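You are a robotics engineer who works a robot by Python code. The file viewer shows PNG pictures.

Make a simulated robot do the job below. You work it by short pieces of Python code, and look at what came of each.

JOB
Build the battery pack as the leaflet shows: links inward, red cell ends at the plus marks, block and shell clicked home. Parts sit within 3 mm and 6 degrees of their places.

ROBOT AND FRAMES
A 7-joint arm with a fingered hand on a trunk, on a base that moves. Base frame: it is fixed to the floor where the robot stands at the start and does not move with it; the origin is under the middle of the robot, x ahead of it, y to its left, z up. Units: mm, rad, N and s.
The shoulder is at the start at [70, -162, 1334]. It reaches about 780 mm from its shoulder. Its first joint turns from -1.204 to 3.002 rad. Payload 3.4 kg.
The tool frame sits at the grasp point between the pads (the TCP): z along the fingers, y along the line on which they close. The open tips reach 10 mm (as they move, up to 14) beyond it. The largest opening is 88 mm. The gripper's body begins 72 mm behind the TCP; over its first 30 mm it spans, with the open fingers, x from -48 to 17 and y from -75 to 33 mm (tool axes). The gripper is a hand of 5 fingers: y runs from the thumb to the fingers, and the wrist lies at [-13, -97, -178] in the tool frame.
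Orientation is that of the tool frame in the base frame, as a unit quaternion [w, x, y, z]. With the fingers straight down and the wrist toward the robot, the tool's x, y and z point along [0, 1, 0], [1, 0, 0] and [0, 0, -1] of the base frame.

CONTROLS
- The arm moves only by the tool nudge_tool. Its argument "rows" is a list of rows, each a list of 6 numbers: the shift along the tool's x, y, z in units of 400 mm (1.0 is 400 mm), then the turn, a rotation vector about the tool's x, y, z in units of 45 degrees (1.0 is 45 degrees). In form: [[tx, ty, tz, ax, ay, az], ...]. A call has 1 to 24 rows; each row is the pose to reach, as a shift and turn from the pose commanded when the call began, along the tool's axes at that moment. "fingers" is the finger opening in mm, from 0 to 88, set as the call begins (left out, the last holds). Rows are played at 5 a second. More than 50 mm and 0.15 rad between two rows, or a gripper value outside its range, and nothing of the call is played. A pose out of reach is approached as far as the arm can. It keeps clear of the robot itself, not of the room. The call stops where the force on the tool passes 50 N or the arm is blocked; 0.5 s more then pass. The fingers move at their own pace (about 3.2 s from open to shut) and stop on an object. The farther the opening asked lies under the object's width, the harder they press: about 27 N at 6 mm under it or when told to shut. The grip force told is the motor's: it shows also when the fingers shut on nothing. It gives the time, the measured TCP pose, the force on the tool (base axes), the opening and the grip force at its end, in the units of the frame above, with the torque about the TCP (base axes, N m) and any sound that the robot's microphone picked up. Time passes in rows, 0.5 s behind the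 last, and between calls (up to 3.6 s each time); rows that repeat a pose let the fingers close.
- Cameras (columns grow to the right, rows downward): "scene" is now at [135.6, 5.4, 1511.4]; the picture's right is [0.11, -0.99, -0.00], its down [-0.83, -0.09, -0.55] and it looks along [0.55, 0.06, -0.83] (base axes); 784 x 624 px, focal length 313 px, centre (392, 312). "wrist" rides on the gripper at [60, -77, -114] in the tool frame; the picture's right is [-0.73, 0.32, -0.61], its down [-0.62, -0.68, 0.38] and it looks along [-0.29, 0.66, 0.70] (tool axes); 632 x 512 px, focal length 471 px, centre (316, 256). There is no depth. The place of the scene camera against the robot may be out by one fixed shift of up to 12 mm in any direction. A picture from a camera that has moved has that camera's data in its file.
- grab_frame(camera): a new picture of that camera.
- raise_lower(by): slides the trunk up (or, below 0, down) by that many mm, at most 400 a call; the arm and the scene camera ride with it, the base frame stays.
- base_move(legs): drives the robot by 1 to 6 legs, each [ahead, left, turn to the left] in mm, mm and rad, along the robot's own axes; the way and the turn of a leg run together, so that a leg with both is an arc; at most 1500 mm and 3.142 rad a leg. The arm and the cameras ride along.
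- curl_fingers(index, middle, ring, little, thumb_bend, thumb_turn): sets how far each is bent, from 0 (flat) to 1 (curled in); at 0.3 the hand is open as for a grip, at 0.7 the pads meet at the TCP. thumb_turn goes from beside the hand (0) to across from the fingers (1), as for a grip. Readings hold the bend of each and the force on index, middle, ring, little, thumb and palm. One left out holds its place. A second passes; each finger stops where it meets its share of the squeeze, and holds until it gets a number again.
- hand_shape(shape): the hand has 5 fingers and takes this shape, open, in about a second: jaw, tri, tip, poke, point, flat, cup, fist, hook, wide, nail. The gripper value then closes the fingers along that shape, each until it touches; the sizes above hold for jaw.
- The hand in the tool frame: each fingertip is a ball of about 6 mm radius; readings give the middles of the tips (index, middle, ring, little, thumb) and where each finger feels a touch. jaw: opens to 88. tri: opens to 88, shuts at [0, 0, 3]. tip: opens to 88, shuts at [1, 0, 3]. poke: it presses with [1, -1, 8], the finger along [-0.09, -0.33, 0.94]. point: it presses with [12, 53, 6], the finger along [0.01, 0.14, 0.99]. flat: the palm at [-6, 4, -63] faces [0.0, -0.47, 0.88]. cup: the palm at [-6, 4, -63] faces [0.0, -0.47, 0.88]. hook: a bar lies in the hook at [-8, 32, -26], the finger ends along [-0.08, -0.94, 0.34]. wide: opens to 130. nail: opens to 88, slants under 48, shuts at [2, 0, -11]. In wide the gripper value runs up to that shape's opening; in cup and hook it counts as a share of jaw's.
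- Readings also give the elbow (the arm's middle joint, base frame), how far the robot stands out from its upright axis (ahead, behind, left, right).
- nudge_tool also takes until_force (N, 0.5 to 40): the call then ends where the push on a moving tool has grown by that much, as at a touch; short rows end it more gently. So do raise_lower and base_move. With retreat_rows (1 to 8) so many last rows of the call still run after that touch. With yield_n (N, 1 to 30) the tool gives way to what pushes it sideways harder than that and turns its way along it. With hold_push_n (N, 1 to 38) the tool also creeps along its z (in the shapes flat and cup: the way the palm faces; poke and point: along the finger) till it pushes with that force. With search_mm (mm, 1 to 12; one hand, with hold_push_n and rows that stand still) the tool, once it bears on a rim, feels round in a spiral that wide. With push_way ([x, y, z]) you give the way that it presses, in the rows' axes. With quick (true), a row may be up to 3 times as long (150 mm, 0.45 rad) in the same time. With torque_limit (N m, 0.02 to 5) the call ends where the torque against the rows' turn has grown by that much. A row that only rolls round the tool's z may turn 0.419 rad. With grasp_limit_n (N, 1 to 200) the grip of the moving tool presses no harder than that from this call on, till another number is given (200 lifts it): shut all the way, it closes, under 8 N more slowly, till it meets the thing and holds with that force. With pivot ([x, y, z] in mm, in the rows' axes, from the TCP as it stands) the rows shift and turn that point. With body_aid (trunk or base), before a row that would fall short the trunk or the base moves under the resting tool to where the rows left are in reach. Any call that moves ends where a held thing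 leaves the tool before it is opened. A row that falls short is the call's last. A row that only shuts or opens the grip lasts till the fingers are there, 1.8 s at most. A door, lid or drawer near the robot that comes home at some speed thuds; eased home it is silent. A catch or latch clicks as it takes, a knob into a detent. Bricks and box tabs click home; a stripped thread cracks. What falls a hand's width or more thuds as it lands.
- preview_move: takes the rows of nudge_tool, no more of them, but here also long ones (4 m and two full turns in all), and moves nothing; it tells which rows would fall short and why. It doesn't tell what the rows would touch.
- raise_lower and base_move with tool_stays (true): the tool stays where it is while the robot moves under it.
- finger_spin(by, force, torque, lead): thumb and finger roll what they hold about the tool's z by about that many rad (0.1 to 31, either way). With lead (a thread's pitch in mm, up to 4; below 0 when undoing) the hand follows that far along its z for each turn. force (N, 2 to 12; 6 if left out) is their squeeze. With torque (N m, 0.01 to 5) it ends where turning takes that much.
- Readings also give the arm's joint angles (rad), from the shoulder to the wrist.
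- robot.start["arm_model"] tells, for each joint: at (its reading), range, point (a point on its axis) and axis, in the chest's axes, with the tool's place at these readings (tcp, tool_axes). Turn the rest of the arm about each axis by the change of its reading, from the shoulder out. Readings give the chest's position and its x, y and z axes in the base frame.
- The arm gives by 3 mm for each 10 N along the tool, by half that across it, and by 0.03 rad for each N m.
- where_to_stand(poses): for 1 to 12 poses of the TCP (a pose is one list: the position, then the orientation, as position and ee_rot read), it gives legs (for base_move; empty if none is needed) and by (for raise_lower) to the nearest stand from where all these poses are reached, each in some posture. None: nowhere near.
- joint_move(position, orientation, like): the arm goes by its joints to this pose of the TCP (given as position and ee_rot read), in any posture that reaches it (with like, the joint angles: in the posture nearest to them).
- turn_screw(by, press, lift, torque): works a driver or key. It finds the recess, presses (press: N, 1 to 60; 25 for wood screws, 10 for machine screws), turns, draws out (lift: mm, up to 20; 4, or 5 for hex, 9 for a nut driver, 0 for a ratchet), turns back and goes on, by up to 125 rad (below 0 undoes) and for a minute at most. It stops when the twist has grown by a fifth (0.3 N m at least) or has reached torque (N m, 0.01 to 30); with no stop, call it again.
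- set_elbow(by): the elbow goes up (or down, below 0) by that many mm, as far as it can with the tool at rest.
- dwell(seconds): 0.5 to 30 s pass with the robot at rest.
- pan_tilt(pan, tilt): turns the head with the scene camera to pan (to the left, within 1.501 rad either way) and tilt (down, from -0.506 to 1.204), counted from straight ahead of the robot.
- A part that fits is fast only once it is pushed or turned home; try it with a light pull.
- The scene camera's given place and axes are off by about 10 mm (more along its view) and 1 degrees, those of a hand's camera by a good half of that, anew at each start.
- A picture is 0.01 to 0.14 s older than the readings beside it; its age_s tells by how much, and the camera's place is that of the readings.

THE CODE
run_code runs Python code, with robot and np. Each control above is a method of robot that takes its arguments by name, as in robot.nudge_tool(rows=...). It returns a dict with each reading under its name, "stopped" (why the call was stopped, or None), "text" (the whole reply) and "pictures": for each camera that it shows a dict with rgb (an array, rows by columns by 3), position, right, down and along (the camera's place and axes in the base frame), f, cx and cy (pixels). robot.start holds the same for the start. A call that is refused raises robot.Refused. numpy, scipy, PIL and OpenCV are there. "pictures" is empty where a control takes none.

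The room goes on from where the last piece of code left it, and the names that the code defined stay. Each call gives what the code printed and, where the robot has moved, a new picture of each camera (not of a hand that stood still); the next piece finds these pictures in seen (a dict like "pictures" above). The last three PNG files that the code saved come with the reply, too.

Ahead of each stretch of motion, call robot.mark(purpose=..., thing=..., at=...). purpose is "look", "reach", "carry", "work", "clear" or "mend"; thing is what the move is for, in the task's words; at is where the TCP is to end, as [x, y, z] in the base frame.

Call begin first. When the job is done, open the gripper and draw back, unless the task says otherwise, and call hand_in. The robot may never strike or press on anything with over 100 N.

Request:
begin()

```text
The code runs in /workdir/runs/start0.
clock: 0.0
position: [437.4, -407.3, 1052.2]
ee_rot: [-0.001, 0.707, 0.707, 0.002]
ft_force: [0.1, 0.0, -0.1]
moment: [-0.04, 0.01, 0.0]
grip_width: 87.5
finger_force: 0.1
shape: jaw
bend: [0.3, 0.3, 0.3, 0.3, 0.3, 0.97]
finger forces: [0.0, 0.0, 0.1, 0.0, 0.0, 0.0]
fingertips: [[5.2, 49.6, 1.9], [-9.0, 50.2, 3.1], [-23.0, 49.4, 0.0], [-36.2, 47.5, -16.5], [-0.1, -50.4, 0.6]]
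joint angles: [-0.6, 2.037, -0.19, 1.873, 0.567, -0.187, 1.47]
elbow: [171.4, -441.9, 1427.7]
trunk travel left (down, up): [-820.0, 120.0]
robot x, y, heading: [-1.6, -0.1, 0.0]
stands out: [501.0, 261.0, 261.0, 511.0]
chest position: [0.3, -3.8, 1333.8]
chest axes: [[1.0, 0.0, -0.0003], [0.0, 1.0, 0.0024], [0.0003, -0.0024, 1.0]]
head pan, tilt: [0.105, 0.984]
at 0 s; pictures: scene, wrist
```

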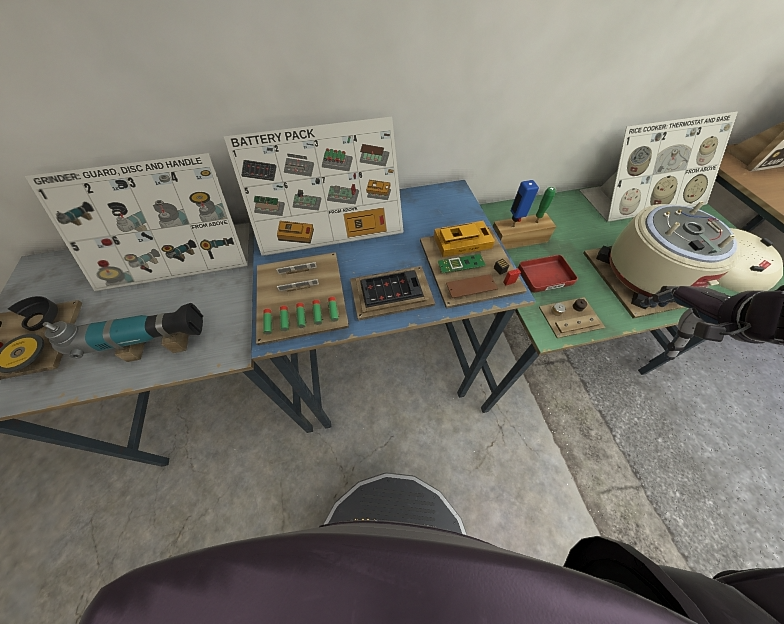

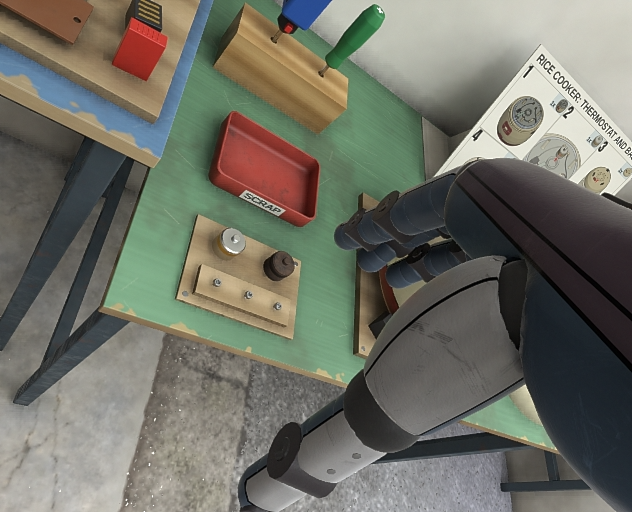

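```python
import os, json
from PIL import Image
print(os.getcwd())
s=robot.start
for k,v in s.items():
    if k not in('pictures','text'): print(k, v)
for c,p in s['pictures'].items():
    print(c,{k:v for k,v in p.items() if k!='rgb'})
def crop(p,box,sc,name):
    im=Image.fromarray(np.asarray(p['rgb']).astype(np.uint8)).crop(box)
    im=im.resize((int(im.width*sc),int(im.height*sc)),Image.LANCZOS); im.save(name)
p=s['pictures']['scene']
crop(p,(215,105,415,265),6,'a.png')
crop(p,(245,200,535,360),5,'b.png')
```

```text
/workdir/runs/start0
stopped None
clock 0.0
position [437.4, -407.3, 1052.2]
ee_rot [-0.001, 0.707, 0.707, 0.002]
ft_force [0.1, 0.0, -0.1]
moment [-0.04, 0.01, 0.0]
grip_width 87.5
finger_force 0.1
shape jaw
bend [0.3, 0.3, 0.3, 0.3, 0.3, 0.97]
finger forces [0.0, 0.0, 0.1, 0.0, 0.0, 0.0]
fingertips [[5.2, 49.6, 1.9], [-9.0, 50.2, 3.1], [-23.0, 49.4, 0.0], [-36.2, 47.5, -16.5], [-0.1, -50.4, 0.6]]
joint angles [-0.6, 2.037, -0.19, 1.873, 0.567, -0.187, 1.47]
elbow [171.4, -441.9, 1427.7]
trunk travel left (down, up) [-820.0, 120.0]
robot x, y, heading [-1.6, -0.1, 0.0]
stands out [501.0, 261.0, 261.0, 511.0]
chest position [0.3, -3.8, 1333.8]
chest axes [[1.0, 0.0, -0.0003], [0.0, 1.0, 0.0024], [0.0003, -0.0024, 1.0]]
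head pan, tilt [0.105, 0.984]
arm_model {'at': [-0.60057, 2.03628, -0.19111, 1.87291, 0.56741, -0.18745, 1.46922], 'range': [[-1.15192, 2.96706], [-0.40143, 2.56563], [-2.56563, 2.56563], [0.03491, 2.51327], [-2.86234, 2.86234], [-1.41372, 1.41372], [-3.00197, 3.00197]], 'point': [[69.6, -91.9, 0.2], [69.6, -158.5, 0.4], [93.1, -241.2, 34.9], [168.3, -436.7, 95.7], [231.9, -446.5, 35.3], [339.6, -414.1, -102.0], [372.7, -414.3, -146.0]], 'axis': [[0.0, -1.0, 0.0024], [-0.8252, 0.0014, 0.5648], [0.2536, -0.8927, 0.3726], [0.6523, 0.4422, 0.6157], [0.6066, 0.1826, -0.7738], [0.7944, -0.099, 0.5993], [0.6021, -0.0029, -0.7984]], 'slides': [False, False, False, False, False, False, False], 'tcp': [436.5, -402.2, -279.9], 'tool_axes': [[-0.0002, 1.0, -0.0038], [1.0, 0.0002, 0.0003], [0.0003, -0.0038, -1.0]]}
scene {'position': array([ 135.6,    5.4, 1511.4]), 'right': array([ 0.1051, -0.9945, -0.0024]), 'down': array([-0.8285, -0.0863, -0.5533]), 'along': array([ 0.5501,  0.0602, -0.833 ]), 'f': 313.0, 'cx': 392.0, 'cy': 312.0, 'age_s': 0.021}
wrist {'position': array([ 359.3, -349.7, 1166.5]), 'right': array([ 0.3231, -0.7263,  0.6066]), 'down': array([-0.681 , -0.6236, -0.384 ]), 'along': array([ 0.6572, -0.289 , -0.696 ]), 'f': 470.7, 'cx': 316.0, 'cy': 256.0, 'age_s': 0.021}
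at 0 s; pictures: a.png, b.png
```

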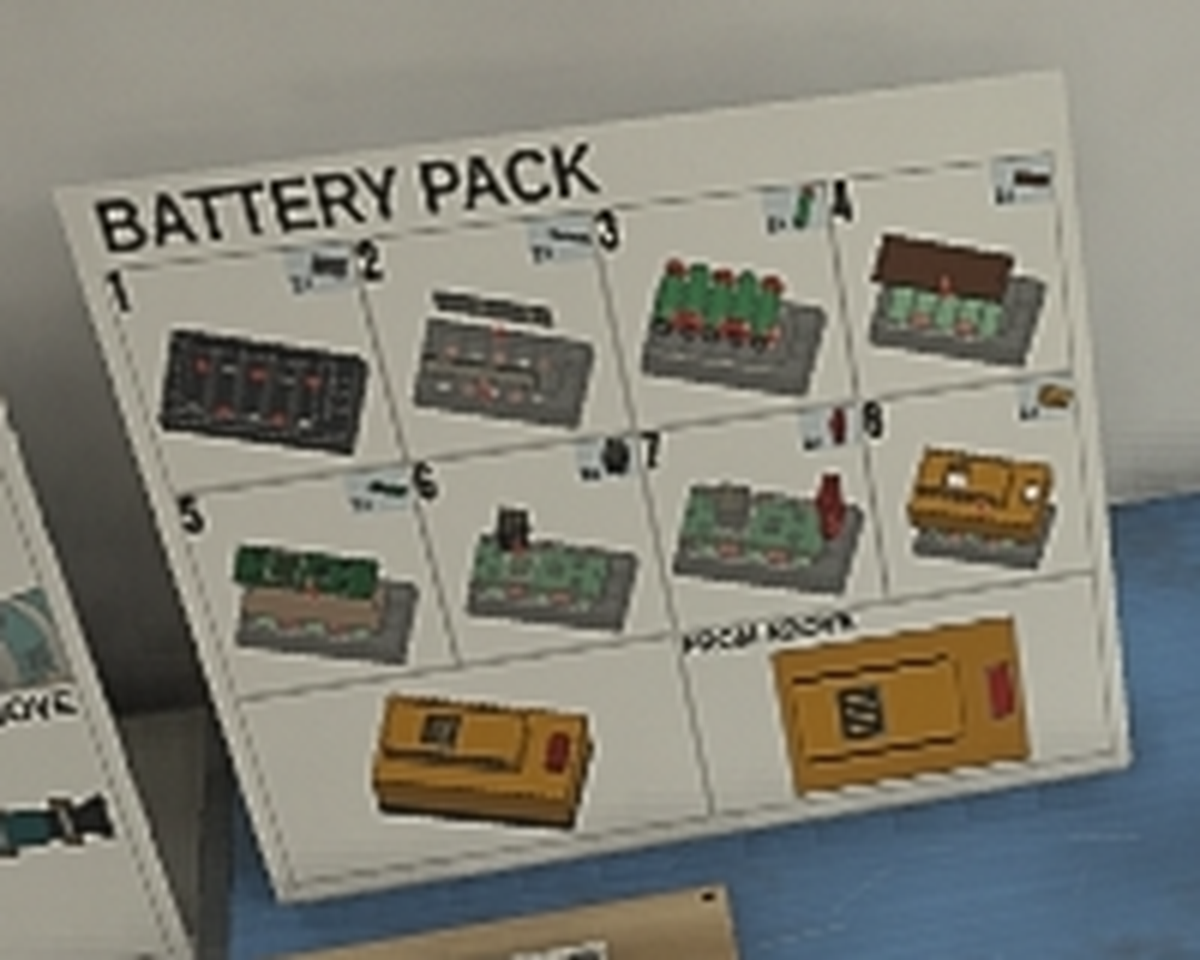

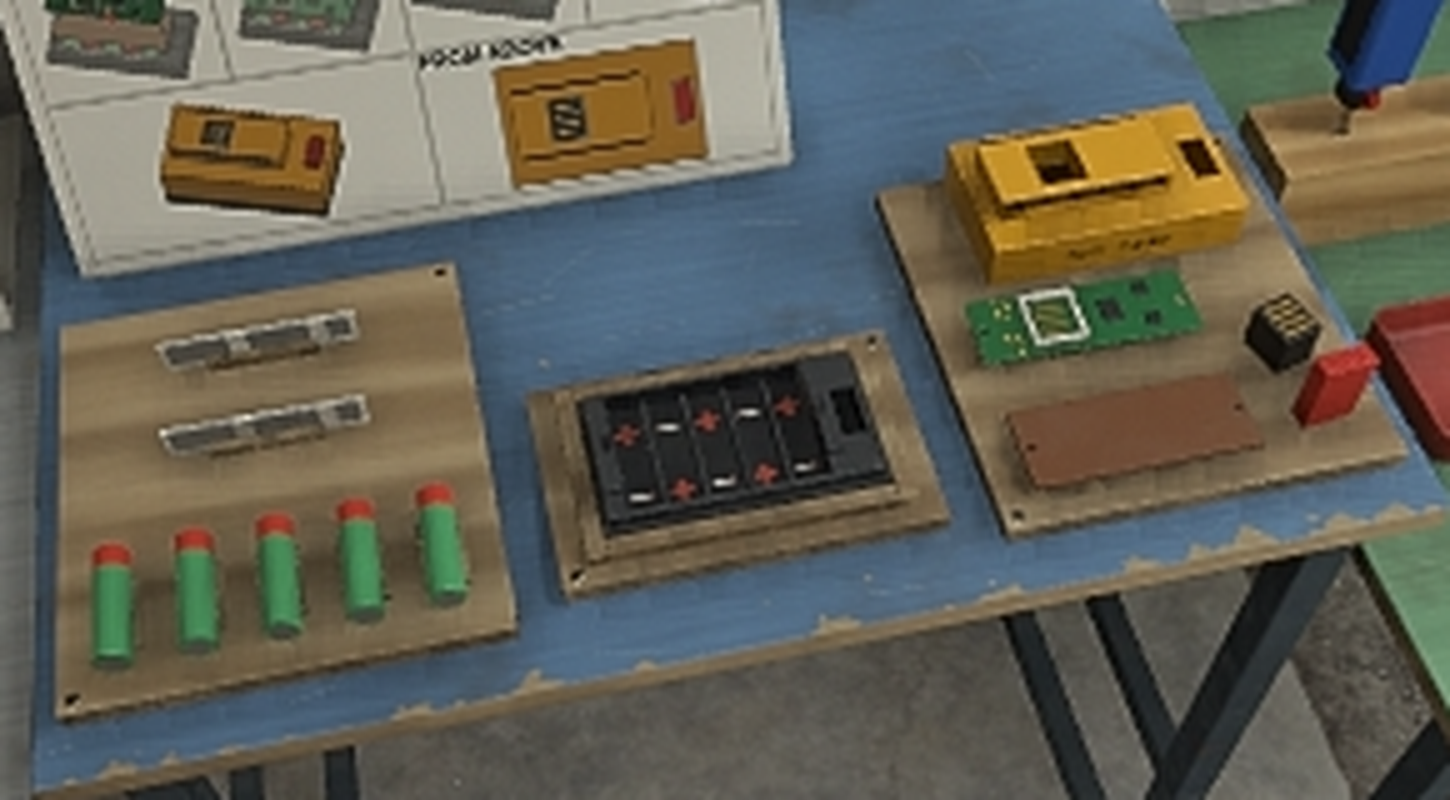

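```python
from scipy.spatial.transform import Rotation as Rot
np.set_printoptions(precision=3,suppress=True,linewidth=160)
def ray(p,u,v):
    d=np.array(p['along'])+np.array(p['right'])*(u-p['cx'])/p['f']+np.array(p['down'])*(v-p['cy'])/p['f']
    return np.array(p['position'],float), d/np.linalg.norm(d)
def onz(p,u,v,z):
    o,d=ray(p,u,v); return o+d*(z-o[2])/d[2]
def tri(obs):
    A=np.zeros((3,3));b=np.zeros(3)
    for p,u,v in obs:
        o,d=ray(p,u,v);M=np.eye(3)-np.outer(d,d);A+=M;b+=M@o
    x=np.linalg.solve(A,b)
    return x,[float(np.linalg.norm(np.cross(x-ray(p,u,v)[0],ray(p,u,v)[1]))) for p,u,v in obs]
def proj(p,X):
    d=np.array(X,float)-np.array(p['position'])
    z=d@np.array(p['along'])
    return np.stack([p['cx']+p['f']*(d@np.array(p['right']))/z,p['cy']+p['f']*(d@np.array(p['down']))/z],-1)
S0=s['pictures']['scene'];W0=s['pictures']['wrist']
print(tri([(S0,534,299.5),(W0,159,159)]))
print(tri([(S0,526.5,290.5),(W0,159,116)]))
print(tri([(S0,541,351),(W0,102,307)]))
crop(W0,(0,0,240,180),5,'a.png')
crop(S0,(470,240,560,320),12,'b.png')
```

```text
(array([ 653.883, -316.328,  830.147]), [8.730952428145812, 8.730952428145857])
(array([ 672.816, -293.454,  847.289]), [5.402576183972045, 5.402576183972027])
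(array([ 553.186, -359.022,  736.249]), [8.095728833158338, 8.095728833158097])
at 0 s; pictures: a.png, b.png
```

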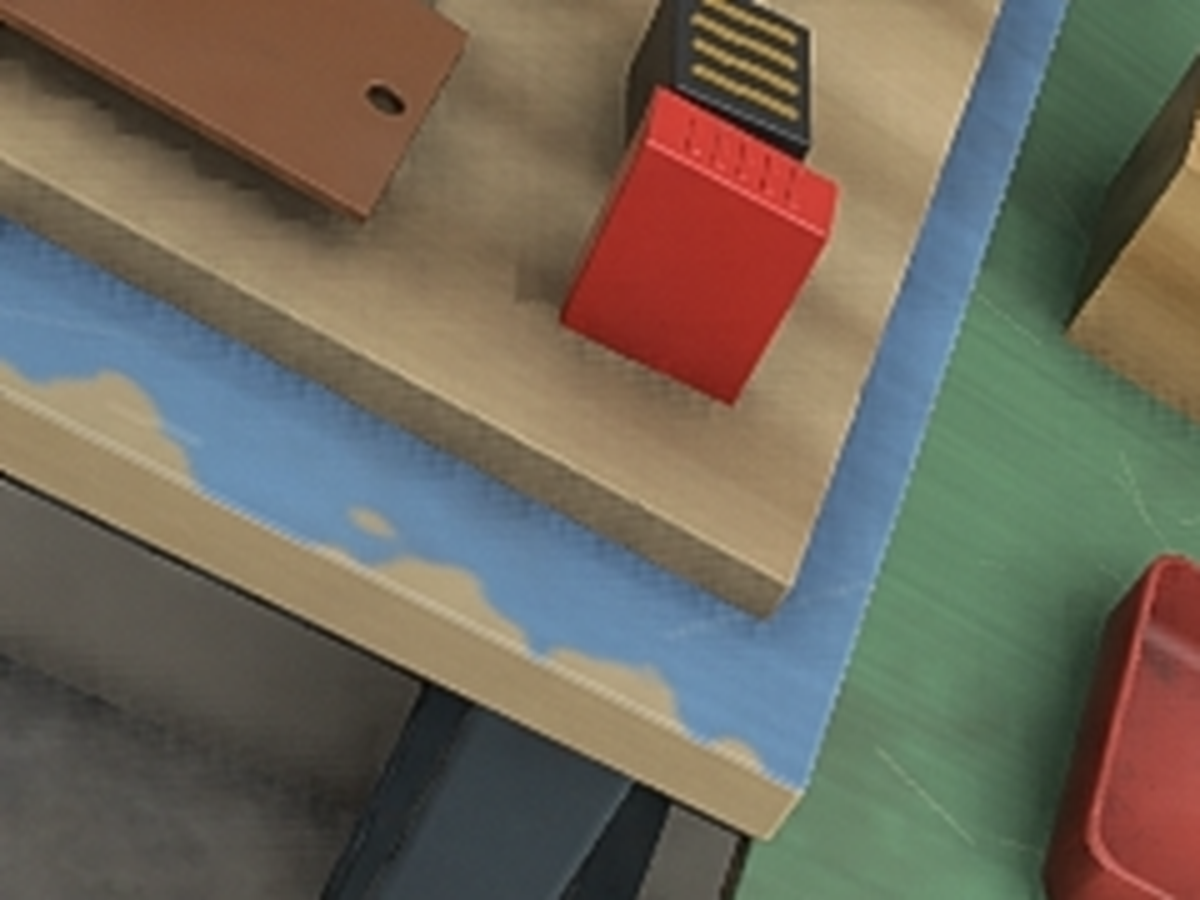

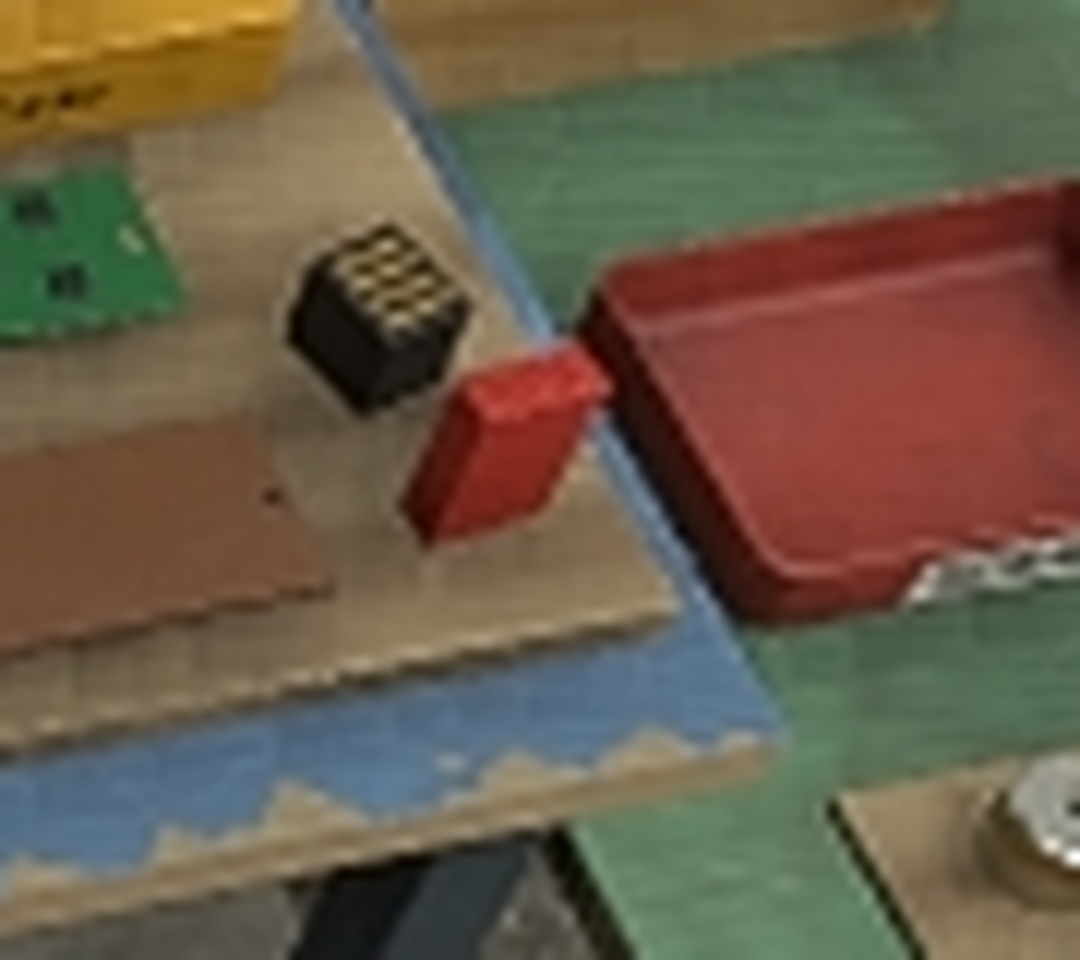

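```python
def S(x,y): return (S0,470+x/12,240+y/12)
def W(x,y): return (W0,x/5,y/5)
for a,b in [((785,738),(806,789)),((682,603),(793,584)),((428,548),(560,320)),((612,385),(830,236)),((487,420),(643,141)),((460,375),(659,87)),((580,342),(839,185))]:
    print(tri([S(*a),W(*b)]))
def B(x,y,z): return onz(S0,245+x/5,200+y/5,z)
for n,(x,y,z) in dict(tl=(35,790,840),tr=(1450,505,840),c1a=(112,550,865),c1b=(115,660,865),c5a=(433,490,865),c5b=(450,595,865),l1a=(160,350,865),l1b=(355,325,865),l2a=(163,440,865),l2b=(368,410,865),t1=(578,398,875),t2=(853,352,875),t3=(893,470,875),t4=(605,522,875),shell=(1100,160,890),pcb=(1085,315,865),sheet=(1130,430,865),leafl=(85,275,840),leafr=(790,160,840)).items():
    print(n,B(x,y,z))
for uv in [(310,430),(328,425),(460,395),(485,410),(165,462)]:
    print(uv,onz(S0,*uv,0))
```

```text
(array([ 647.369, -317.527,  835.888]), [5.421619529370061, 5.421619529370184])
(array([ 672.249, -293.83 ,  847.906]), [6.182725361344702, 6.182725361344828])
(array([ 680.623, -238.854,  850.331]), [5.784018275629284, 5.78401827562922])
(array([ 695.233, -266.166,  891.863]), [5.858064183773871, 5.858064183773689])
(array([ 682.48 , -238.762,  891.402]), [6.153125601812948, 6.153125601813049])
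(array([ 693.681, -233.747,  892.434]), [6.2327277523248865, 6.232727752324913])
(array([ 706.922, -260.67 ,  891.706]), [6.009429853494968, 6.009429853494982])
tl [415.947 367.361 840.   ]
tr [ 652.538 -316.947  840.   ]
c1a [536.274 361.673 865.   ]
c1b [475.062 339.757 865.   ]
c5a [589.22 210.23 865.  ]
c5b [527.624 188.53  865.   ]
l1a [666.673 378.269 865.   ]
l1b [695.438 276.814 865.   ]
l2a [606.436 357.62  865.   ]
l2b [637.243 255.604 865.   ]
t1 [648.766 144.008 875.   ]
t2 [695.341   2.623 875.   ]
t3 [618.688 -22.584 875.   ]
t4 [571.706 117.948 875.   ]
shell [ 841.597 -128.988  890.   ]
pcb [ 744.257 -123.29   865.   ]
sheet [ 665.303 -145.308  865.   ]
leafl [739.132 454.352 840.   ]
leafr [878.72   51.321 840.   ]
(310, 430) [440.829 423.852   0.   ]
(328, 425) [471.629 345.66    0.   ]
(460, 395) [ 680.24  -270.196    0.   ]
(485, 410) [ 618.799 -388.32     0.   ]
(165, 462) [ 241.513 1025.609    0.   ]
at 0 s; pictures: none, as the robot has not moved
```

```python
from scipy.optimize import least_squares
AM=s['arm_model'];Q0=np.array(AM['at']);RNG=np.array(AM['range']);PT=np.array(AM['point']);AX=np.array(AM['axis']);AX/=np.linalg.norm(AX,axis=1)[:,None]
TA=np.array(AM['tool_axes']).T
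def rotm(a,t):
    K=np.array([[0,-a[2],a[1]],[a[2],0,-a[0]],[-a[1],a[0],0]]);return np.eye(3)+np.sin(t)*K+(1-np.cos(t))*K@K
def fk(q,full=False):
    R=np.eye(3);t=np.zeros(3);pts=[];axs=[]
    for i in range(7):
        pts.append(R@PT[i]+t);axs.append(R@AX[i])
        Ri=rotm(AX[i],q[i]-Q0[i]);ti=PT[i]-Ri@PT[i]
        t=R@ti+t;R=R@Ri
    P=R@np.array(AM['tcp'])+t
    return (P,R@TA,np.array(pts),np.array(axs)) if full else (P,R@TA)
def Rz(a): return rotm([0,0,1],a)
RD=np.array([[0,1,0],[1,0,0],[0,0,-1.]]).T
def ik(P,R,q0,it=80):
    q=np.array(q0,float)
    mid=RNG.mean(1);hw=(RNG[:,1]-RNG[:,0])/2
    for k in range(it):
        p,r,pts,axs=fk(q,True)
        e=np.r_[(P-p)/300,Rot.from_matrix(R@r.T).as_rotvec()]
        J=np.vstack([np.cross(axs,p-pts).T/300,axs.T])
        Jp=J.T@np.linalg.inv(J@J.T+1e-3*np.eye(6))
        g=-((q-mid)/hw)**5*0.3
        dq=Jp@e+((np.eye(7)-Jp@J)@g if k<it-10 else 0)
        n=np.abs(dq).max()
        if n>0.3:dq*=0.3/n
        q=np.clip(q+dq,RNG[:,0],RNG[:,1])
    p,r=fk(q)
    return q,np.linalg.norm(P-p)+300*np.linalg.norm(Rot.from_matrix(R@r.T).as_rotvec()),np.minimum(q-RNG[:,0],RNG[:,1]-q).min()
print(np.linalg.norm(PT[3]-PT[1]),np.linalg.norm(PT[5]-PT[3]))
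# yaw range by continuation for various tcp places in chest frame
def yawrange(P):
    q,e,m=ik(P,RD,Q0,150)
    if e>3: return None
    out=[]
    for sg in(-1,1):
        qq=q.copy();last=0
        for a in range(15,300,15):
            qq,e,m=ik(P,Rz(sg*np.radians(a))@RD,qq,30)
            if e>3 or m<0.03:break
            last=a
        out.append(sg*last)
    return out
for dz in(-400,-470,-560):
  for x in(300,380,460):
    print(dz,x,[ (y,yawrange(np.array([x,y,dz]))) for y in(-400,-250,-100,50,200)])
```

```text
310.1919083406271 262.563782727169
-400 300 [(-400, [-60, 135]), (-250, [-15, 240]), (-100, None), (50, None), (200, None)]
-400 380 [(-400, None), (-250, None), (-100, None), (50, None), (200, None)]
-400 460 [(-400, None), (-250, None), (-100, None), (50, None), (200, None)]
-470 300 [(-400, [-60, 285]), (-250, None), (-100, None), (50, None), (200, None)]
-470 380 [(-400, None), (-250, None), (-100, None), (50, None), (200, None)]
-470 460 [(-400, None), (-250, None), (-100, None), (50, None), (200, None)]
-560 300 [(-400, None), (-250, None), (-100, None), (50, None), (200, None)]
-560 380 [(-400, None), (-250, None), (-100, None), (50, None), (200, None)]
-560 460 [(-400, None), (-250, None), (-100, None), (50, None), (200, None)]
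at 0 s; pictures: none, as the robot has not moved
```

```python
print(fk(Q0)); 
def ik(P,R,q0,w=0.003,marg=0.05):
    q0=np.clip(np.array(q0,float),RNG[:,0]+marg+1e-3,RNG[:,1]-marg-1e-3)
    mid=RNG.mean(1);hw=(RNG[:,1]-RNG[:,0])/2
    def f(q):
        p,r=fk(q);return np.r_[(p-P)/300,Rot.from_matrix(r@R.T).as_rotvec(),w*(q-q0),w*0.7*((q-mid)/hw)**3]
    def jac(q):
        p,r,pts,axs=fk(q,True)
        return np.vstack([np.cross(axs,p-pts).T/300,axs.T,w*np.eye(7),np.diag(w*2.1*((q-mid)/hw)**2/hw)])
    o=least_squares(f,q0,jac,bounds=(RNG[:,0]+marg,RNG[:,1]-marg),max_nfev=60)
    q=o.x
    return q,300*np.linalg.norm(o.fun[:6]),np.minimum(q-RNG[:,0],RNG[:,1]-q).min()
for P in [(436,-402,-280),(436,-402,-400),(400,-200,-400),(400,0,-400),(400,200,-400)]:
    q,e,m=ik(np.array(P),RD,Q0);print(P,q,round(e,1),fk(q,True)[2][3])
```

```text
(array([ 436.5, -402.2, -279.9]), array([[-0.   ,  1.   ,  0.   ],
       [ 1.   ,  0.   , -0.004],
       [-0.004,  0.   , -1.   ]]))
(436, -402, -280) [-0.596  2.031 -0.192  1.873  0.59  -0.186  1.445] 0.0 [ 167.047 -437.43    94.853]
(436, -402, -400) [-1.102  2.072  0.001  1.74  -0.549 -0.293  2.609] 30.4 [ 214.942 -429.251   42.755]
(400, -200, -400) [-1.102  2.516  0.065  2.247 -0.059 -0.749  2.558] 69.0 [ 306.73  -337.728   89.136]
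(400, 0, -400) [-1.102  2.516  0.489  2.38   0.413 -0.816  2.244] 169.4 [ 311.27  -328.367   95.099]
(400, 200, -400) [-1.102  2.516  0.758  2.406  0.64  -0.784  2.137] 308.7 [ 312.491 -323.319  100.726]
at 0 s; pictures: none, as the robot has not moved
```

```python
rng=np.random.default_rng(0)
def sols(P,R,n=12):
    out=[]
    for i in range(n):
        q,e,m=ik(np.array(P,float),R,rng.uniform(RNG[:,0],RNG[:,1])*0.8+0.2*RNG.mean(1))
        if e<1: out.append((round(m,2),q,fk(q,True)[2][3]))
    return sorted(out,key=lambda x:-x[0])
import time;t=time.time()
for yaw in(-90,0,90,180):
    print(yaw)
    for o in sols((400,-150,-420),Rz(np.radians(yaw))@RD,14)[:6]: print('  ',o[0],o[1],o[2].round())
print(time.time()-t)
```

```text
-90
   0.05 [ 1.507  0.26  -2.438  1.736 -1.819  1.364  0.043] [ 371. -220.  -40.]
   0.05 [ 1.507  0.26  -2.438  1.736 -1.819  1.364  0.043] [ 371. -220.  -40.]
0
   0.29 [ 1.162  0.87  -2.075  2.095  0.123 -1.125  1.838] [ 264. -379.  -98.]
   0.26 [ 0.896  0.928 -1.734  2.095  0.13  -1.15   1.617] [ 229. -389. -132.]
   0.14 [-0.104  0.38  -0.292  2.095  0.069 -1.273  0.452] [  67. -266. -291.]
   0.13 [-0.143  0.214 -0.151  2.095  0.045 -1.285  0.246] [  54. -221. -303.]
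   0.12 [-0.156 -0.048  0.05   2.095  0.004 -1.292 -0.069] [  50. -146. -309.]
90
   0.6 [ 0.842  0.945 -1.408  1.654 -1.402  0.81   1.974] [ 225. -393. -131.]
   0.53 [ 0.737  0.93  -1.254  1.654  1.674 -0.884 -1.154] [ 215. -390. -146.]
   0.5 [ 0.695  0.921 -1.191  1.654  1.647 -0.915 -1.15 ] [ 211. -389. -152.]
   0.36 [ 1.375  0.865 -2.202  1.654 -0.859  0.453  1.692] [ 280. -379.  -58.]
   0.3 [ 1.412  0.846 -2.262  1.654 -0.781  0.427  1.636] [ 285. -375.  -52.]
   0.18 [ 0.366  0.75  -0.641  1.654 -1.741  1.238  1.974] [ 176. -357. -213.]
180
   0.07 [ 1.363  0.456 -2.155  1.282 -1.074  1.347  0.65 ] [ 348. -273.  -74.]
   0.05 [ 1.517  0.319 -2.516  1.282 -0.751  1.164  0.502] [ 366. -240.  -38.]
   0.05 [ 1.348  0.465 -2.124  1.282 -1.099  1.364  0.659] [ 346. -275.  -77.]
   0.05 [ 1.517  0.319 -2.516  1.282 -0.751  1.164  0.502] [ 366. -240.  -38.]
1.2263939380645752
at 0 s; pictures: none, as the robot has not moved
```

```python
SEEDS=[np.array(x) for x in ([1.16,0.87,-2.07,2.09,0.12,-1.12,1.84],[1.507,0.26,-2.438,1.736,1.3,-1.364,-2.9],[1.507,0.26,-2.438,1.736,-1.819,1.364,0.043],[0.737,0.93,-1.254,1.654,1.674,-0.884,-1.154],[1.363,0.456,-2.155,1.282,-1.074,1.347,0.65],[1.3,0.8,-2.2,1.8,-1,-1.2,2.8],[-0.1,0.2,-0.1,1.9,-0.7,-1.2,1.4],Q0,[-0.9,2.3,0,1.7,0,0.6,2.0],[-0.9,2.3,0,1.7,1.5,0.6,-2.0])]
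def best(P,R):
    b=(-1,None)
    for q0 in SEEDS:
        q,e,m=ik(np.array(P,float),R,q0,marg=0.01)
        if e<1:
            for k in range(3):
                q2,e2,m2=ik(np.array(P,float),R,q,marg=m+0.1)
                if e2<1:q,m=q2,m2
                else:break
            if m>b[0]:b=(m,q)
    return b
t=time.time()
for dz in(-320,-420,-520):
  for x in(320,420,520):
    print(dz,x,' | '.join(f"{y}:"+','.join('%.1f'%best((x,y,dz),Rz(np.radians(a))@RD)[0] for a in(-90,0,90,180)) for y in(-500,-350,-200,-50,100)))
print(time.time()-t)
```

```text
-320 320 -500:0.4,0.7,0.0,0.2 | -350:0.0,0.2,0.4,0.2 | -200:0.0,-1.0,0.4,0.1 | -50:0.2,-1.0,0.3,0.3 | 100:-1.0,0.1,0.4,0.3
-320 420 -500:0.2,1.0,-1.0,-1.0 | -350:0.0,0.5,0.3,0.1 | -200:0.0,0.2,0.6,0.0 | -50:0.0,0.1,0.6,0.1 | 100:-1.0,0.2,0.7,0.0
-320 520 -500:0.3,0.9,-1.0,-1.0 | -350:0.1,0.7,0.0,-1.0 | -200:0.1,0.5,0.4,-1.0 | -50:0.0,0.4,0.6,-1.0 | 100:-1.0,0.3,0.6,-1.0
-420 320 -500:0.3,1.0,0.0,0.2 | -350:0.0,0.5,0.6,0.2 | -200:0.0,0.2,0.6,0.2 | -50:0.1,0.2,0.5,0.3 | 100:-1.0,0.1,0.6,0.2
-420 420 -500:0.4,1.1,-1.0,-1.0 | -350:0.1,0.7,0.4,0.1 | -200:0.1,0.5,0.7,0.1 | -50:0.1,0.2,0.8,0.1 | 100:-1.0,0.2,0.7,-1.0
-420 520 -500:0.5,0.7,-1.0,-1.0 | -350:0.2,0.9,-1.0,-1.0 | -200:0.1,0.7,0.5,-1.0 | -50:0.0,0.4,0.7,-1.0 | 100:-1.0,0.4,0.5,-1.0
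-520 320 -500:0.4,1.1,-1.0,-1.0 | -350:0.1,0.8,0.6,0.3 | -200:0.1,0.6,0.9,0.3 | -50:0.1,0.5,0.9,0.3 | 100:-1.0,0.3,0.7,0.1
-520 420 -500:0.6,0.7,-1.0,-1.0 | -350:0.3,1.0,-1.0,-1.0 | -200:0.1,0.6,0.7,0.0 | -50:0.1,0.4,0.8,-1.0 | 100:-1.0,0.3,0.6,-1.0
-520 520 -500:-1.0,-1.0,-1.0,-1.0 | -350:0.4,0.9,-1.0,-1.0 | -200:0.2,0.8,-1.0,-1.0 | -50:-1.0,0.6,-1.0,-1.0 | 100:-1.0,0.3,-1.0,-1.0
35.47932720184326
at 0 s; pictures: none, as the robot has not moved
```

```python
TH=0.333
def T2B(p): return Rz(TH)@np.array(p,float)
def B2T(p): return Rz(-TH)@np.array(p,float)
BS={-90:[1.2,0.5,-2.0,1.7,0.5,-1.3,2.8],0:[1.0,0.87,-1.8,2.0,0.12,-1.0,1.6],90:[0.737,0.93,-1.254,1.654,1.674,-0.884,-1.154],180:[1.363,0.456,-2.155,1.282,2.07,-1.3,-2.49]}
def bestb(P,R,q0):
    q,e,m=ik(np.array(P,float),R,q0,marg=0.01)
    if e>1:return -1,q
    for k in range(10):
        q2,e2,m2=ik(np.array(P,float),R,q,marg=m+0.04)
        if e2<1 and m<0.5:q,m=q2,m2
        else:break
    return m,q
POS=[((750,86,880),0),((653,-135,880),0),((583,-135,880),180),((583,-135,930),180),((592,6,865),90),((592,165,865),90),((618,-183,875),90),((618,-117,875),-90),((618,-117,925),-90),((618,-161,875),-90)]
for uc,vc,h,zc in [(240,150,0,1380),(240,200,0,1380),(240,250,0,1380),(240,300,0,1380),(240,250,0,1334),(240,300,0,1334),(240,200,0.4,1380),(240,250,0.4,1380),(240,250,0.4,1334),(200,300,0,1380),(240,50,0,1380)]:
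    print(uc,vc,h,zc,[round(bestb(Rz(-h)@(np.array(P)-[uc,vc,zc]),Rz(np.radians(a)-h)@RD,BS[a])[0],2) for P,a in POS])
for uv,z in [((251,368),780),((0,415),780),((251,368),836),((251,368),740)]: print(B2T(onz(S0,*uv,z)))
```

```text
240 150 0 1380 [np.float64(0.5), np.float64(0.81), np.float64(0.19), np.float64(0.19), np.float64(0.71), np.float64(0.68), np.float64(0.42), np.float64(0.01), -1, np.float64(0.08)]
240 200 0 1380 [np.float64(0.59), np.float64(0.84), np.float64(0.09), np.float64(0.16), np.float64(0.65), np.float64(0.72), np.float64(0.25), np.float64(0.09), np.float64(0.05), np.float64(0.17)]
240 250 0 1380 [np.float64(0.69), np.float64(0.9), -1, np.float64(0.02), np.float64(0.56), np.float64(0.73), -1, np.float64(0.18), np.float64(0.17), np.float64(0.28)]
240 300 0 1380 [np.float64(0.79), np.float64(0.98), -1, -1, np.float64(0.54), np.float64(0.71), -1, np.float64(0.29), np.float64(0.23), np.float64(0.4)]
240 250 0 1334 [np.float64(0.59), np.float64(0.75), np.float64(0.01), np.float64(0.06), np.float64(0.57), np.float64(0.67), np.float64(0.09), np.float64(0.18), np.float64(0.09), np.float64(0.22)]
240 300 0 1334 [np.float64(0.71), np.float64(0.68), -1, -1, np.float64(0.51), np.float64(0.68), -1, np.float64(0.24), np.float64(0.13), np.float64(0.3)]
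240 200 0.4 1380 [np.float64(0.56), np.float64(0.53), np.float64(0.13), np.float64(0.15), np.float64(0.64), np.float64(0.78), np.float64(0.26), np.float64(0.09), np.float64(0.05), np.float64(0.19)]
240 250 0.4 1380 [np.float64(0.68), np.float64(0.42), -1, np.float64(0.01), np.float64(0.53), np.float64(0.8), -1, np.float64(0.2), np.float64(0.15), np.float64(0.31)]
240 250 0.4 1334 [np.float64(0.61), np.float64(0.14), np.float64(0.01), np.float64(0.04), np.float64(0.54), np.float64(0.62), np.float64(0.08), np.float64(0.14), np.float64(0.11), np.float64(0.26)]
200 300 0 1380 [np.float64(0.76), np.float64(0.74), -1, -1, np.float64(0.47), np.float64(0.63), -1, np.float64(0.36), np.float64(0.26), np.float64(0.42)]
240 50 0 1380 [np.float64(0.49), np.float64(0.54), np.float64(0.27), np.float64(0.24), np.float64(0.72), np.float64(0.62), np.float64(0.52), -1, -1, -1]
[519.711 235.614 780.   ]
[531.255 798.701 780.   ]
[489.866 214.571 836.   ]
[541.028 250.644 740.   ]
at 0 s; pictures: none, as the robot has not moved
```

```python
LOG=[]  # all replies with pictures
def keep(r,name=None):
    global last
    last=r
    if r.get('pictures'): LOG.append((name,r))
    return r
def arc_leg(cur,tgt):
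    th=tgt[2]-cur[2];d=(Rz(-cur[2])@np.r_[np.array(tgt[:2])-cur[:2],0])[:2]
    if abs(th)<1e-4:return [float(d[0]),float(d[1]),0.0]
    V=np.array([[np.sin(th),-(1-np.cos(th))],[1-np.cos(th),np.sin(th)]])/th
    a=np.linalg.solve(V,d);return [float(a[0]),float(a[1]),float(th)]
tg=T2B((232,120,0))
leg=arc_leg(np.array(s['robot x, y, heading']),(tg[0],tg[1],TH));print(leg)
robot.mark(purpose='reach',thing='link strip',at=[float(x) for x in T2B((671,-287,1052))])
r=keep(robot.base_move(legs=[leg]),'stand1');print(r['text'])
```

```text
[211.47401074857441, 157.34972939171138, 0.333]
clock: 2.3
position: [720.9, -54.7, 1052.5]
ee_rot: [-0.001, 0.58, 0.814, 0.0]
ft_force: [0.9, -0.5, -0.3]
moment: [-0.03, -0.03, 0.03]
grip_width: 87.5
finger_force: 0.1
shape: jaw
bend: [0.3, 0.3, 0.3, 0.3, 0.3, 0.97]
finger forces: [0.0, 0.0, 0.0, 0.0, 0.0, 0.0]
fingertips: [[5.2, 49.6, 1.9], [-9.0, 50.2, 3.1], [-23.0, 49.4, 0.0], [-36.2, 47.5, -16.5], [-0.1, -50.4, 0.6]]
joint angles: [-0.602, 2.039, -0.19, 1.873, 0.569, -0.187, 1.47]
elbow: [477.7, -172.4, 1430.8]
trunk travel left (down, up): [-820.0, 120.0]
robot x, y, heading: [171.8, 185.2, 0.331]
stands out: [502.0, 261.0, 261.0, 510.0]
chest position: [176.5, 185.8, 1334.9]
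chest axes: [[0.9459, 0.3246, -0.001], [-0.3246, 0.9459, 0.0018], [0.0015, -0.0014, 1.0]]
head pan, tilt: [0.105, 0.984]
at 2 s; pictures: scene, wrist
```

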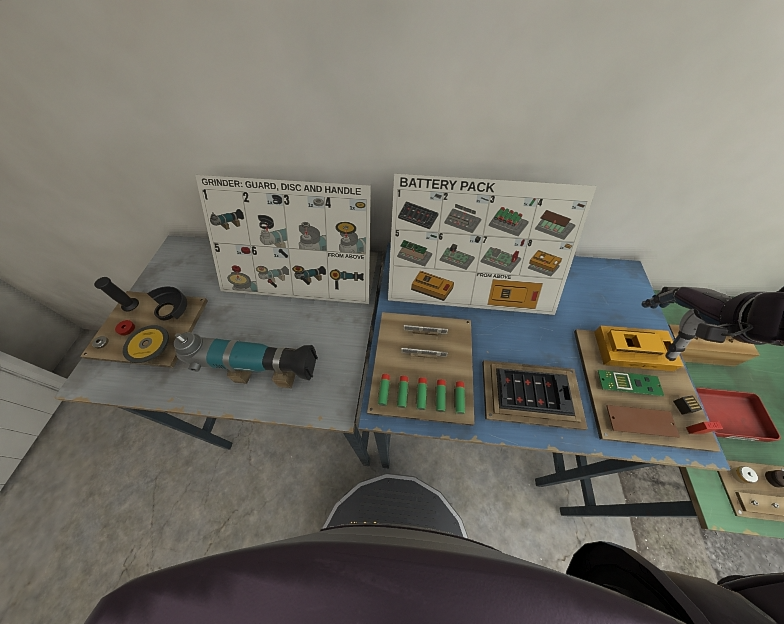

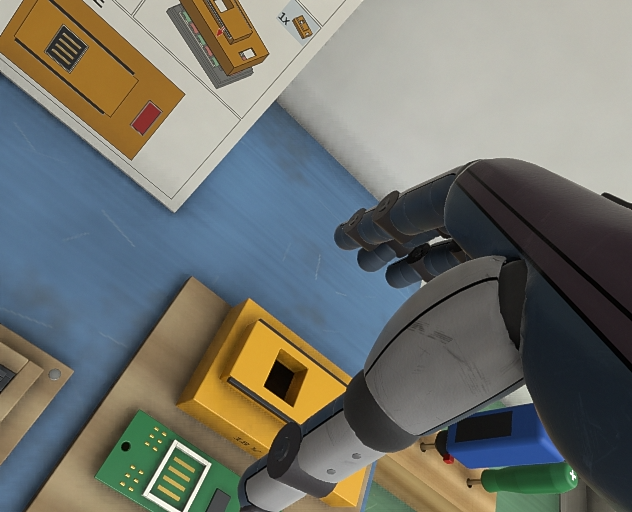

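```python
import cv2
def avg(cam,n=6):
    ps=[robot.grab_frame(camera=cam) for i in range(n)]
    p=dict(ps[-1]['pictures'][cam]);p['rgb']=np.mean([np.asarray(x['pictures'][cam]['rgb'],float) for x in ps],0)
    p['r']={k:v for k,v in ps[-1].items() if k not in('pictures',)}
    return p
S1=avg('scene');W1=avg('wrist')
print(S1['r']['text']);print({k:v for k,v in S1.items() if k not in('rgb','r')})
crop(S1,(385,168,600,320),6,'a.png')
crop(S1,(360,305,600,435),6,'b.png')
crop(S1,(570,315,730,455),7,'c.png')
```

```text
taken
{'position': array([ 301.3,  238.2, 1511.3]), 'right': array([ 0.422, -0.906, -0.002]), 'down': array([-0.756, -0.351, -0.553]), 'along': array([ 0.5  ,  0.235, -0.833]), 'f': 313.0, 'cx': 392.0, 'cy': 312.0, 'age_s': 0.028}
at 2 s; pictures: a.png, b.png, c.png
```

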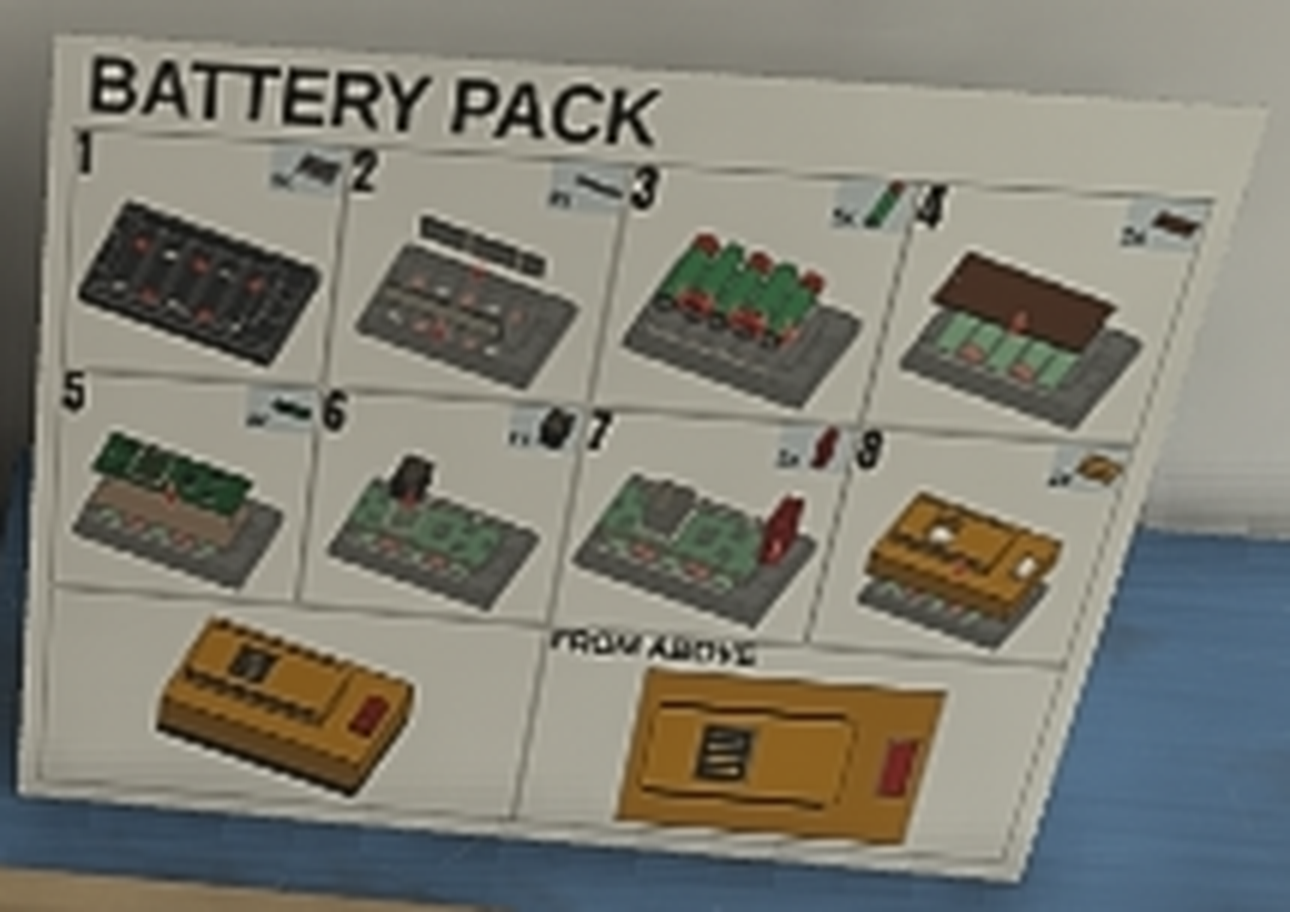

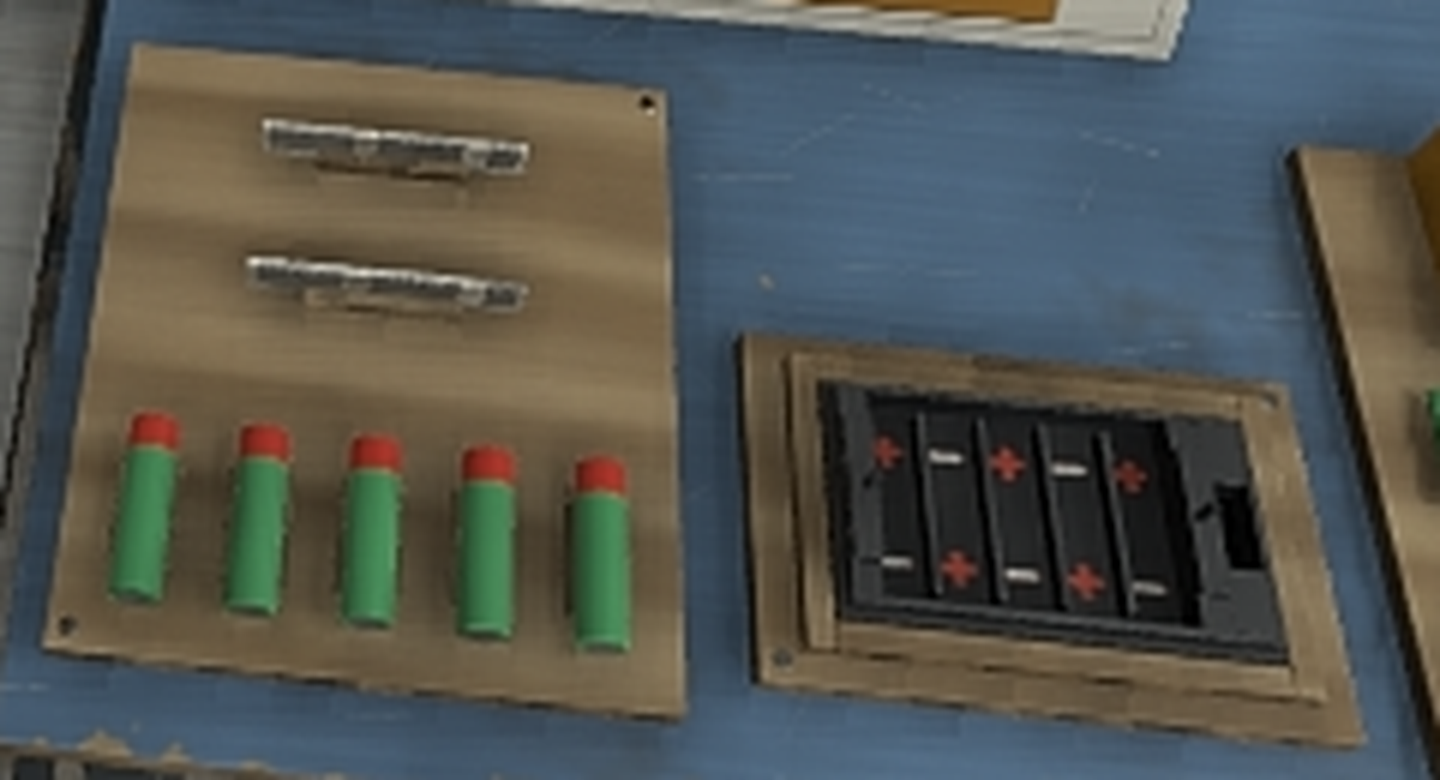

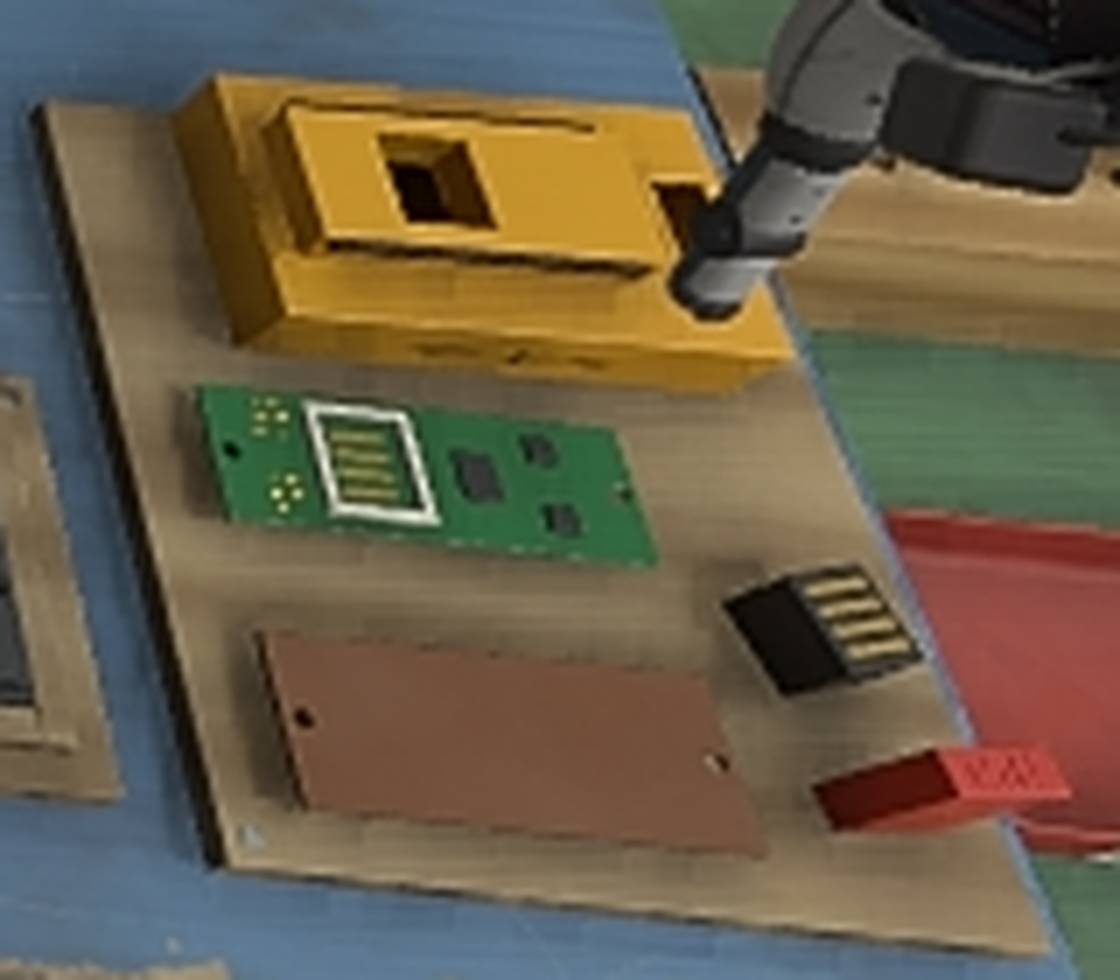

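```python
def A0(x,y): return (S0,245+x/5,200+y/5)
def A1(x,y): return (S1,360+x/6,305+y/6)
for n,a,b in [('plus1',(626,434),(886,452)),('plus3',(707,419),(1007,464)),('plus5',(787,405),(1129,476)),('plus2',(683,488),(957,569)),('plus4',(766,472),(1085,581)),('scrL1',(72,699),(68,624)),('scrL2',(441,272),(648,104)),('scrT1',(578,577),(782,657)),('s1l',(157,344),(263,120)),('s1r',(353,311),(529,143)),('s2l',(160,430),(247,257)),('s2r',(365,394),(528,284)),('red1',(112,555),(155,430)),('red5',(433,494),(601,474)),('leafr',(792,162),(1170,60))]:
    x,e=tri([A0(*a),A1(*b)]);print(n,B2T(x).round(1),np.round(e,1))
print(B2T(tri([(S0,215+1060/6,105+72/6),(S1,385+1268/6,168+105/6)])[0]))
def quat(R):
    q=Rot.from_matrix(R).as_quat();return [float(q[3]),float(q[0]),float(q[1]),float(q[2])]
def Rq(q): return Rot.from_quat([q[1],q[2],q[3],q[0]]).as_matrix()
def RT(yaw): return Rz(TH+np.radians(yaw))@RD
def chest(r): return np.array(r['chest position']),np.array(r['chest axes']).T
def ikb(P,R,q0,r=None):
    c,C=chest(r or last);return bestb(C.T@(np.array(P)-c),C.T@R,q0)
m,q=ikb(T2B((560,-190,1000)),RT(0),BS[0]);print(m,q)
c,C=chest(last);qa=np.array(last['joint angles'])
for t in np.linspace(0,1,6):
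    p,R_,pts,_=fk(qa+(q-qa)*t,True);print(B2T(c+C@p).round(),B2T(c+C@pts[3]).round())
```

```text
plus1 [639.1 -96.3 863.7] [0.8 0.8]
plus3 [ 639.4 -139.8  863.1] [1.2 1.2]
plus5 [ 640.  -183.5  861.7] [1.3 1.3]
plus2 [ 599.4 -118.1  861.1] [1.3 1.3]
plus4 [ 599.8 -162.1  860.9] [1.4 1.4]
scrL1 [550.4 190.3 853. ] [0.6 0.6]
scrL2 [782.1 -16.2 859. ] [0.6 0.6]
scrT1 [564.8 -57.  851.6] [0.5 0.5]
s1l [749.7 139.1 873.5] [0.6 0.6]
s1r [750.4  33.9 872.6] [0.6 0.6]
s2l [689.3 139.7 872.9] [1.1 1.1]
s2r [688.6  33.7 873.5] [1.2 1.2]
red1 [619.2 166.7 867.4] [1.3 1.3]
red5 [617.9   7.  870.3] [1.3 1.3]
leafr [ 829.4 -234.7  853.9] [0.8 0.8]
[ 979.807 -234.33  1114.678]
0.18094817484366832 [ 0.971  1.622 -1.721  2.332  0.265 -0.727  1.362]
[ 663. -285. 1054.] [ 395. -319. 1430.]
[ 619. -316. 1052.] [ 349. -332. 1427.]
[ 583. -314. 1037.] [ 314. -342. 1408.]
[ 563. -286. 1017.] [ 294. -348. 1379.]
[ 557. -240. 1003.] [ 291. -351. 1349.]
[ 560. -190. 1000.] [ 304. -351. 1325.]
at 2 s; pictures: none, as the robot has not moved
```

```python
def L(x): return [float(v) for v in x]
P=T2B((572,-195,985))
robot.mark(purpose='reach',thing='link strip',at=L(P))
r=keep(robot.joint_move(position=L(P),orientation=quat(RT(0)),like=[0.97,1.3,-1.72,2.3,0.25,-0.9,1.45]));print(r['text'])
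W2=avg('wrist');W2['st']=last
crop(W2,(0,0,632,512),2,'a.png')
```

```text
clock: 5.9
position: [604.2, 2.8, 984.4]
ee_rot: [0.002, 0.579, 0.815, -0.001]
ft_force: [0.5, -0.5, 0.3]
moment: [0.0, 0.01, 0.0]
grip_width: 87.5
finger_force: 0.0
shape: jaw
bend: [0.3, 0.3, 0.3, 0.3, 0.3, 0.97]
finger forces: [0.0, 0.1, 0.0, 0.0, 0.1, 0.0]
fingertips: [[5.2, 49.6, 1.9], [-9.0, 50.2, 3.1], [-23.0, 49.4, 0.0], [-36.2, 47.5, -16.5], [-0.1, -50.4, 0.6]]
joint angles: [0.567, 1.571, -1.321, 2.271, 0.26, -0.719, 1.367]
elbow: [411.4, -229.0, 1312.9]
trunk travel left (down, up): [-820.0, 120.0]
robot x, y, heading: [171.9, 185.2, 0.331]
stands out: [410.0, 261.0, 261.0, 538.0]
chest position: [175.9, 185.9, 1332.2]
chest axes: [[0.9459, 0.3244, 0.0001], [-0.3244, 0.9459, 0.0023], [0.0007, -0.0022, 1.0]]
head pan, tilt: [0.105, 0.984]
at 6 s; pictures: scene, wrist, a.png
```

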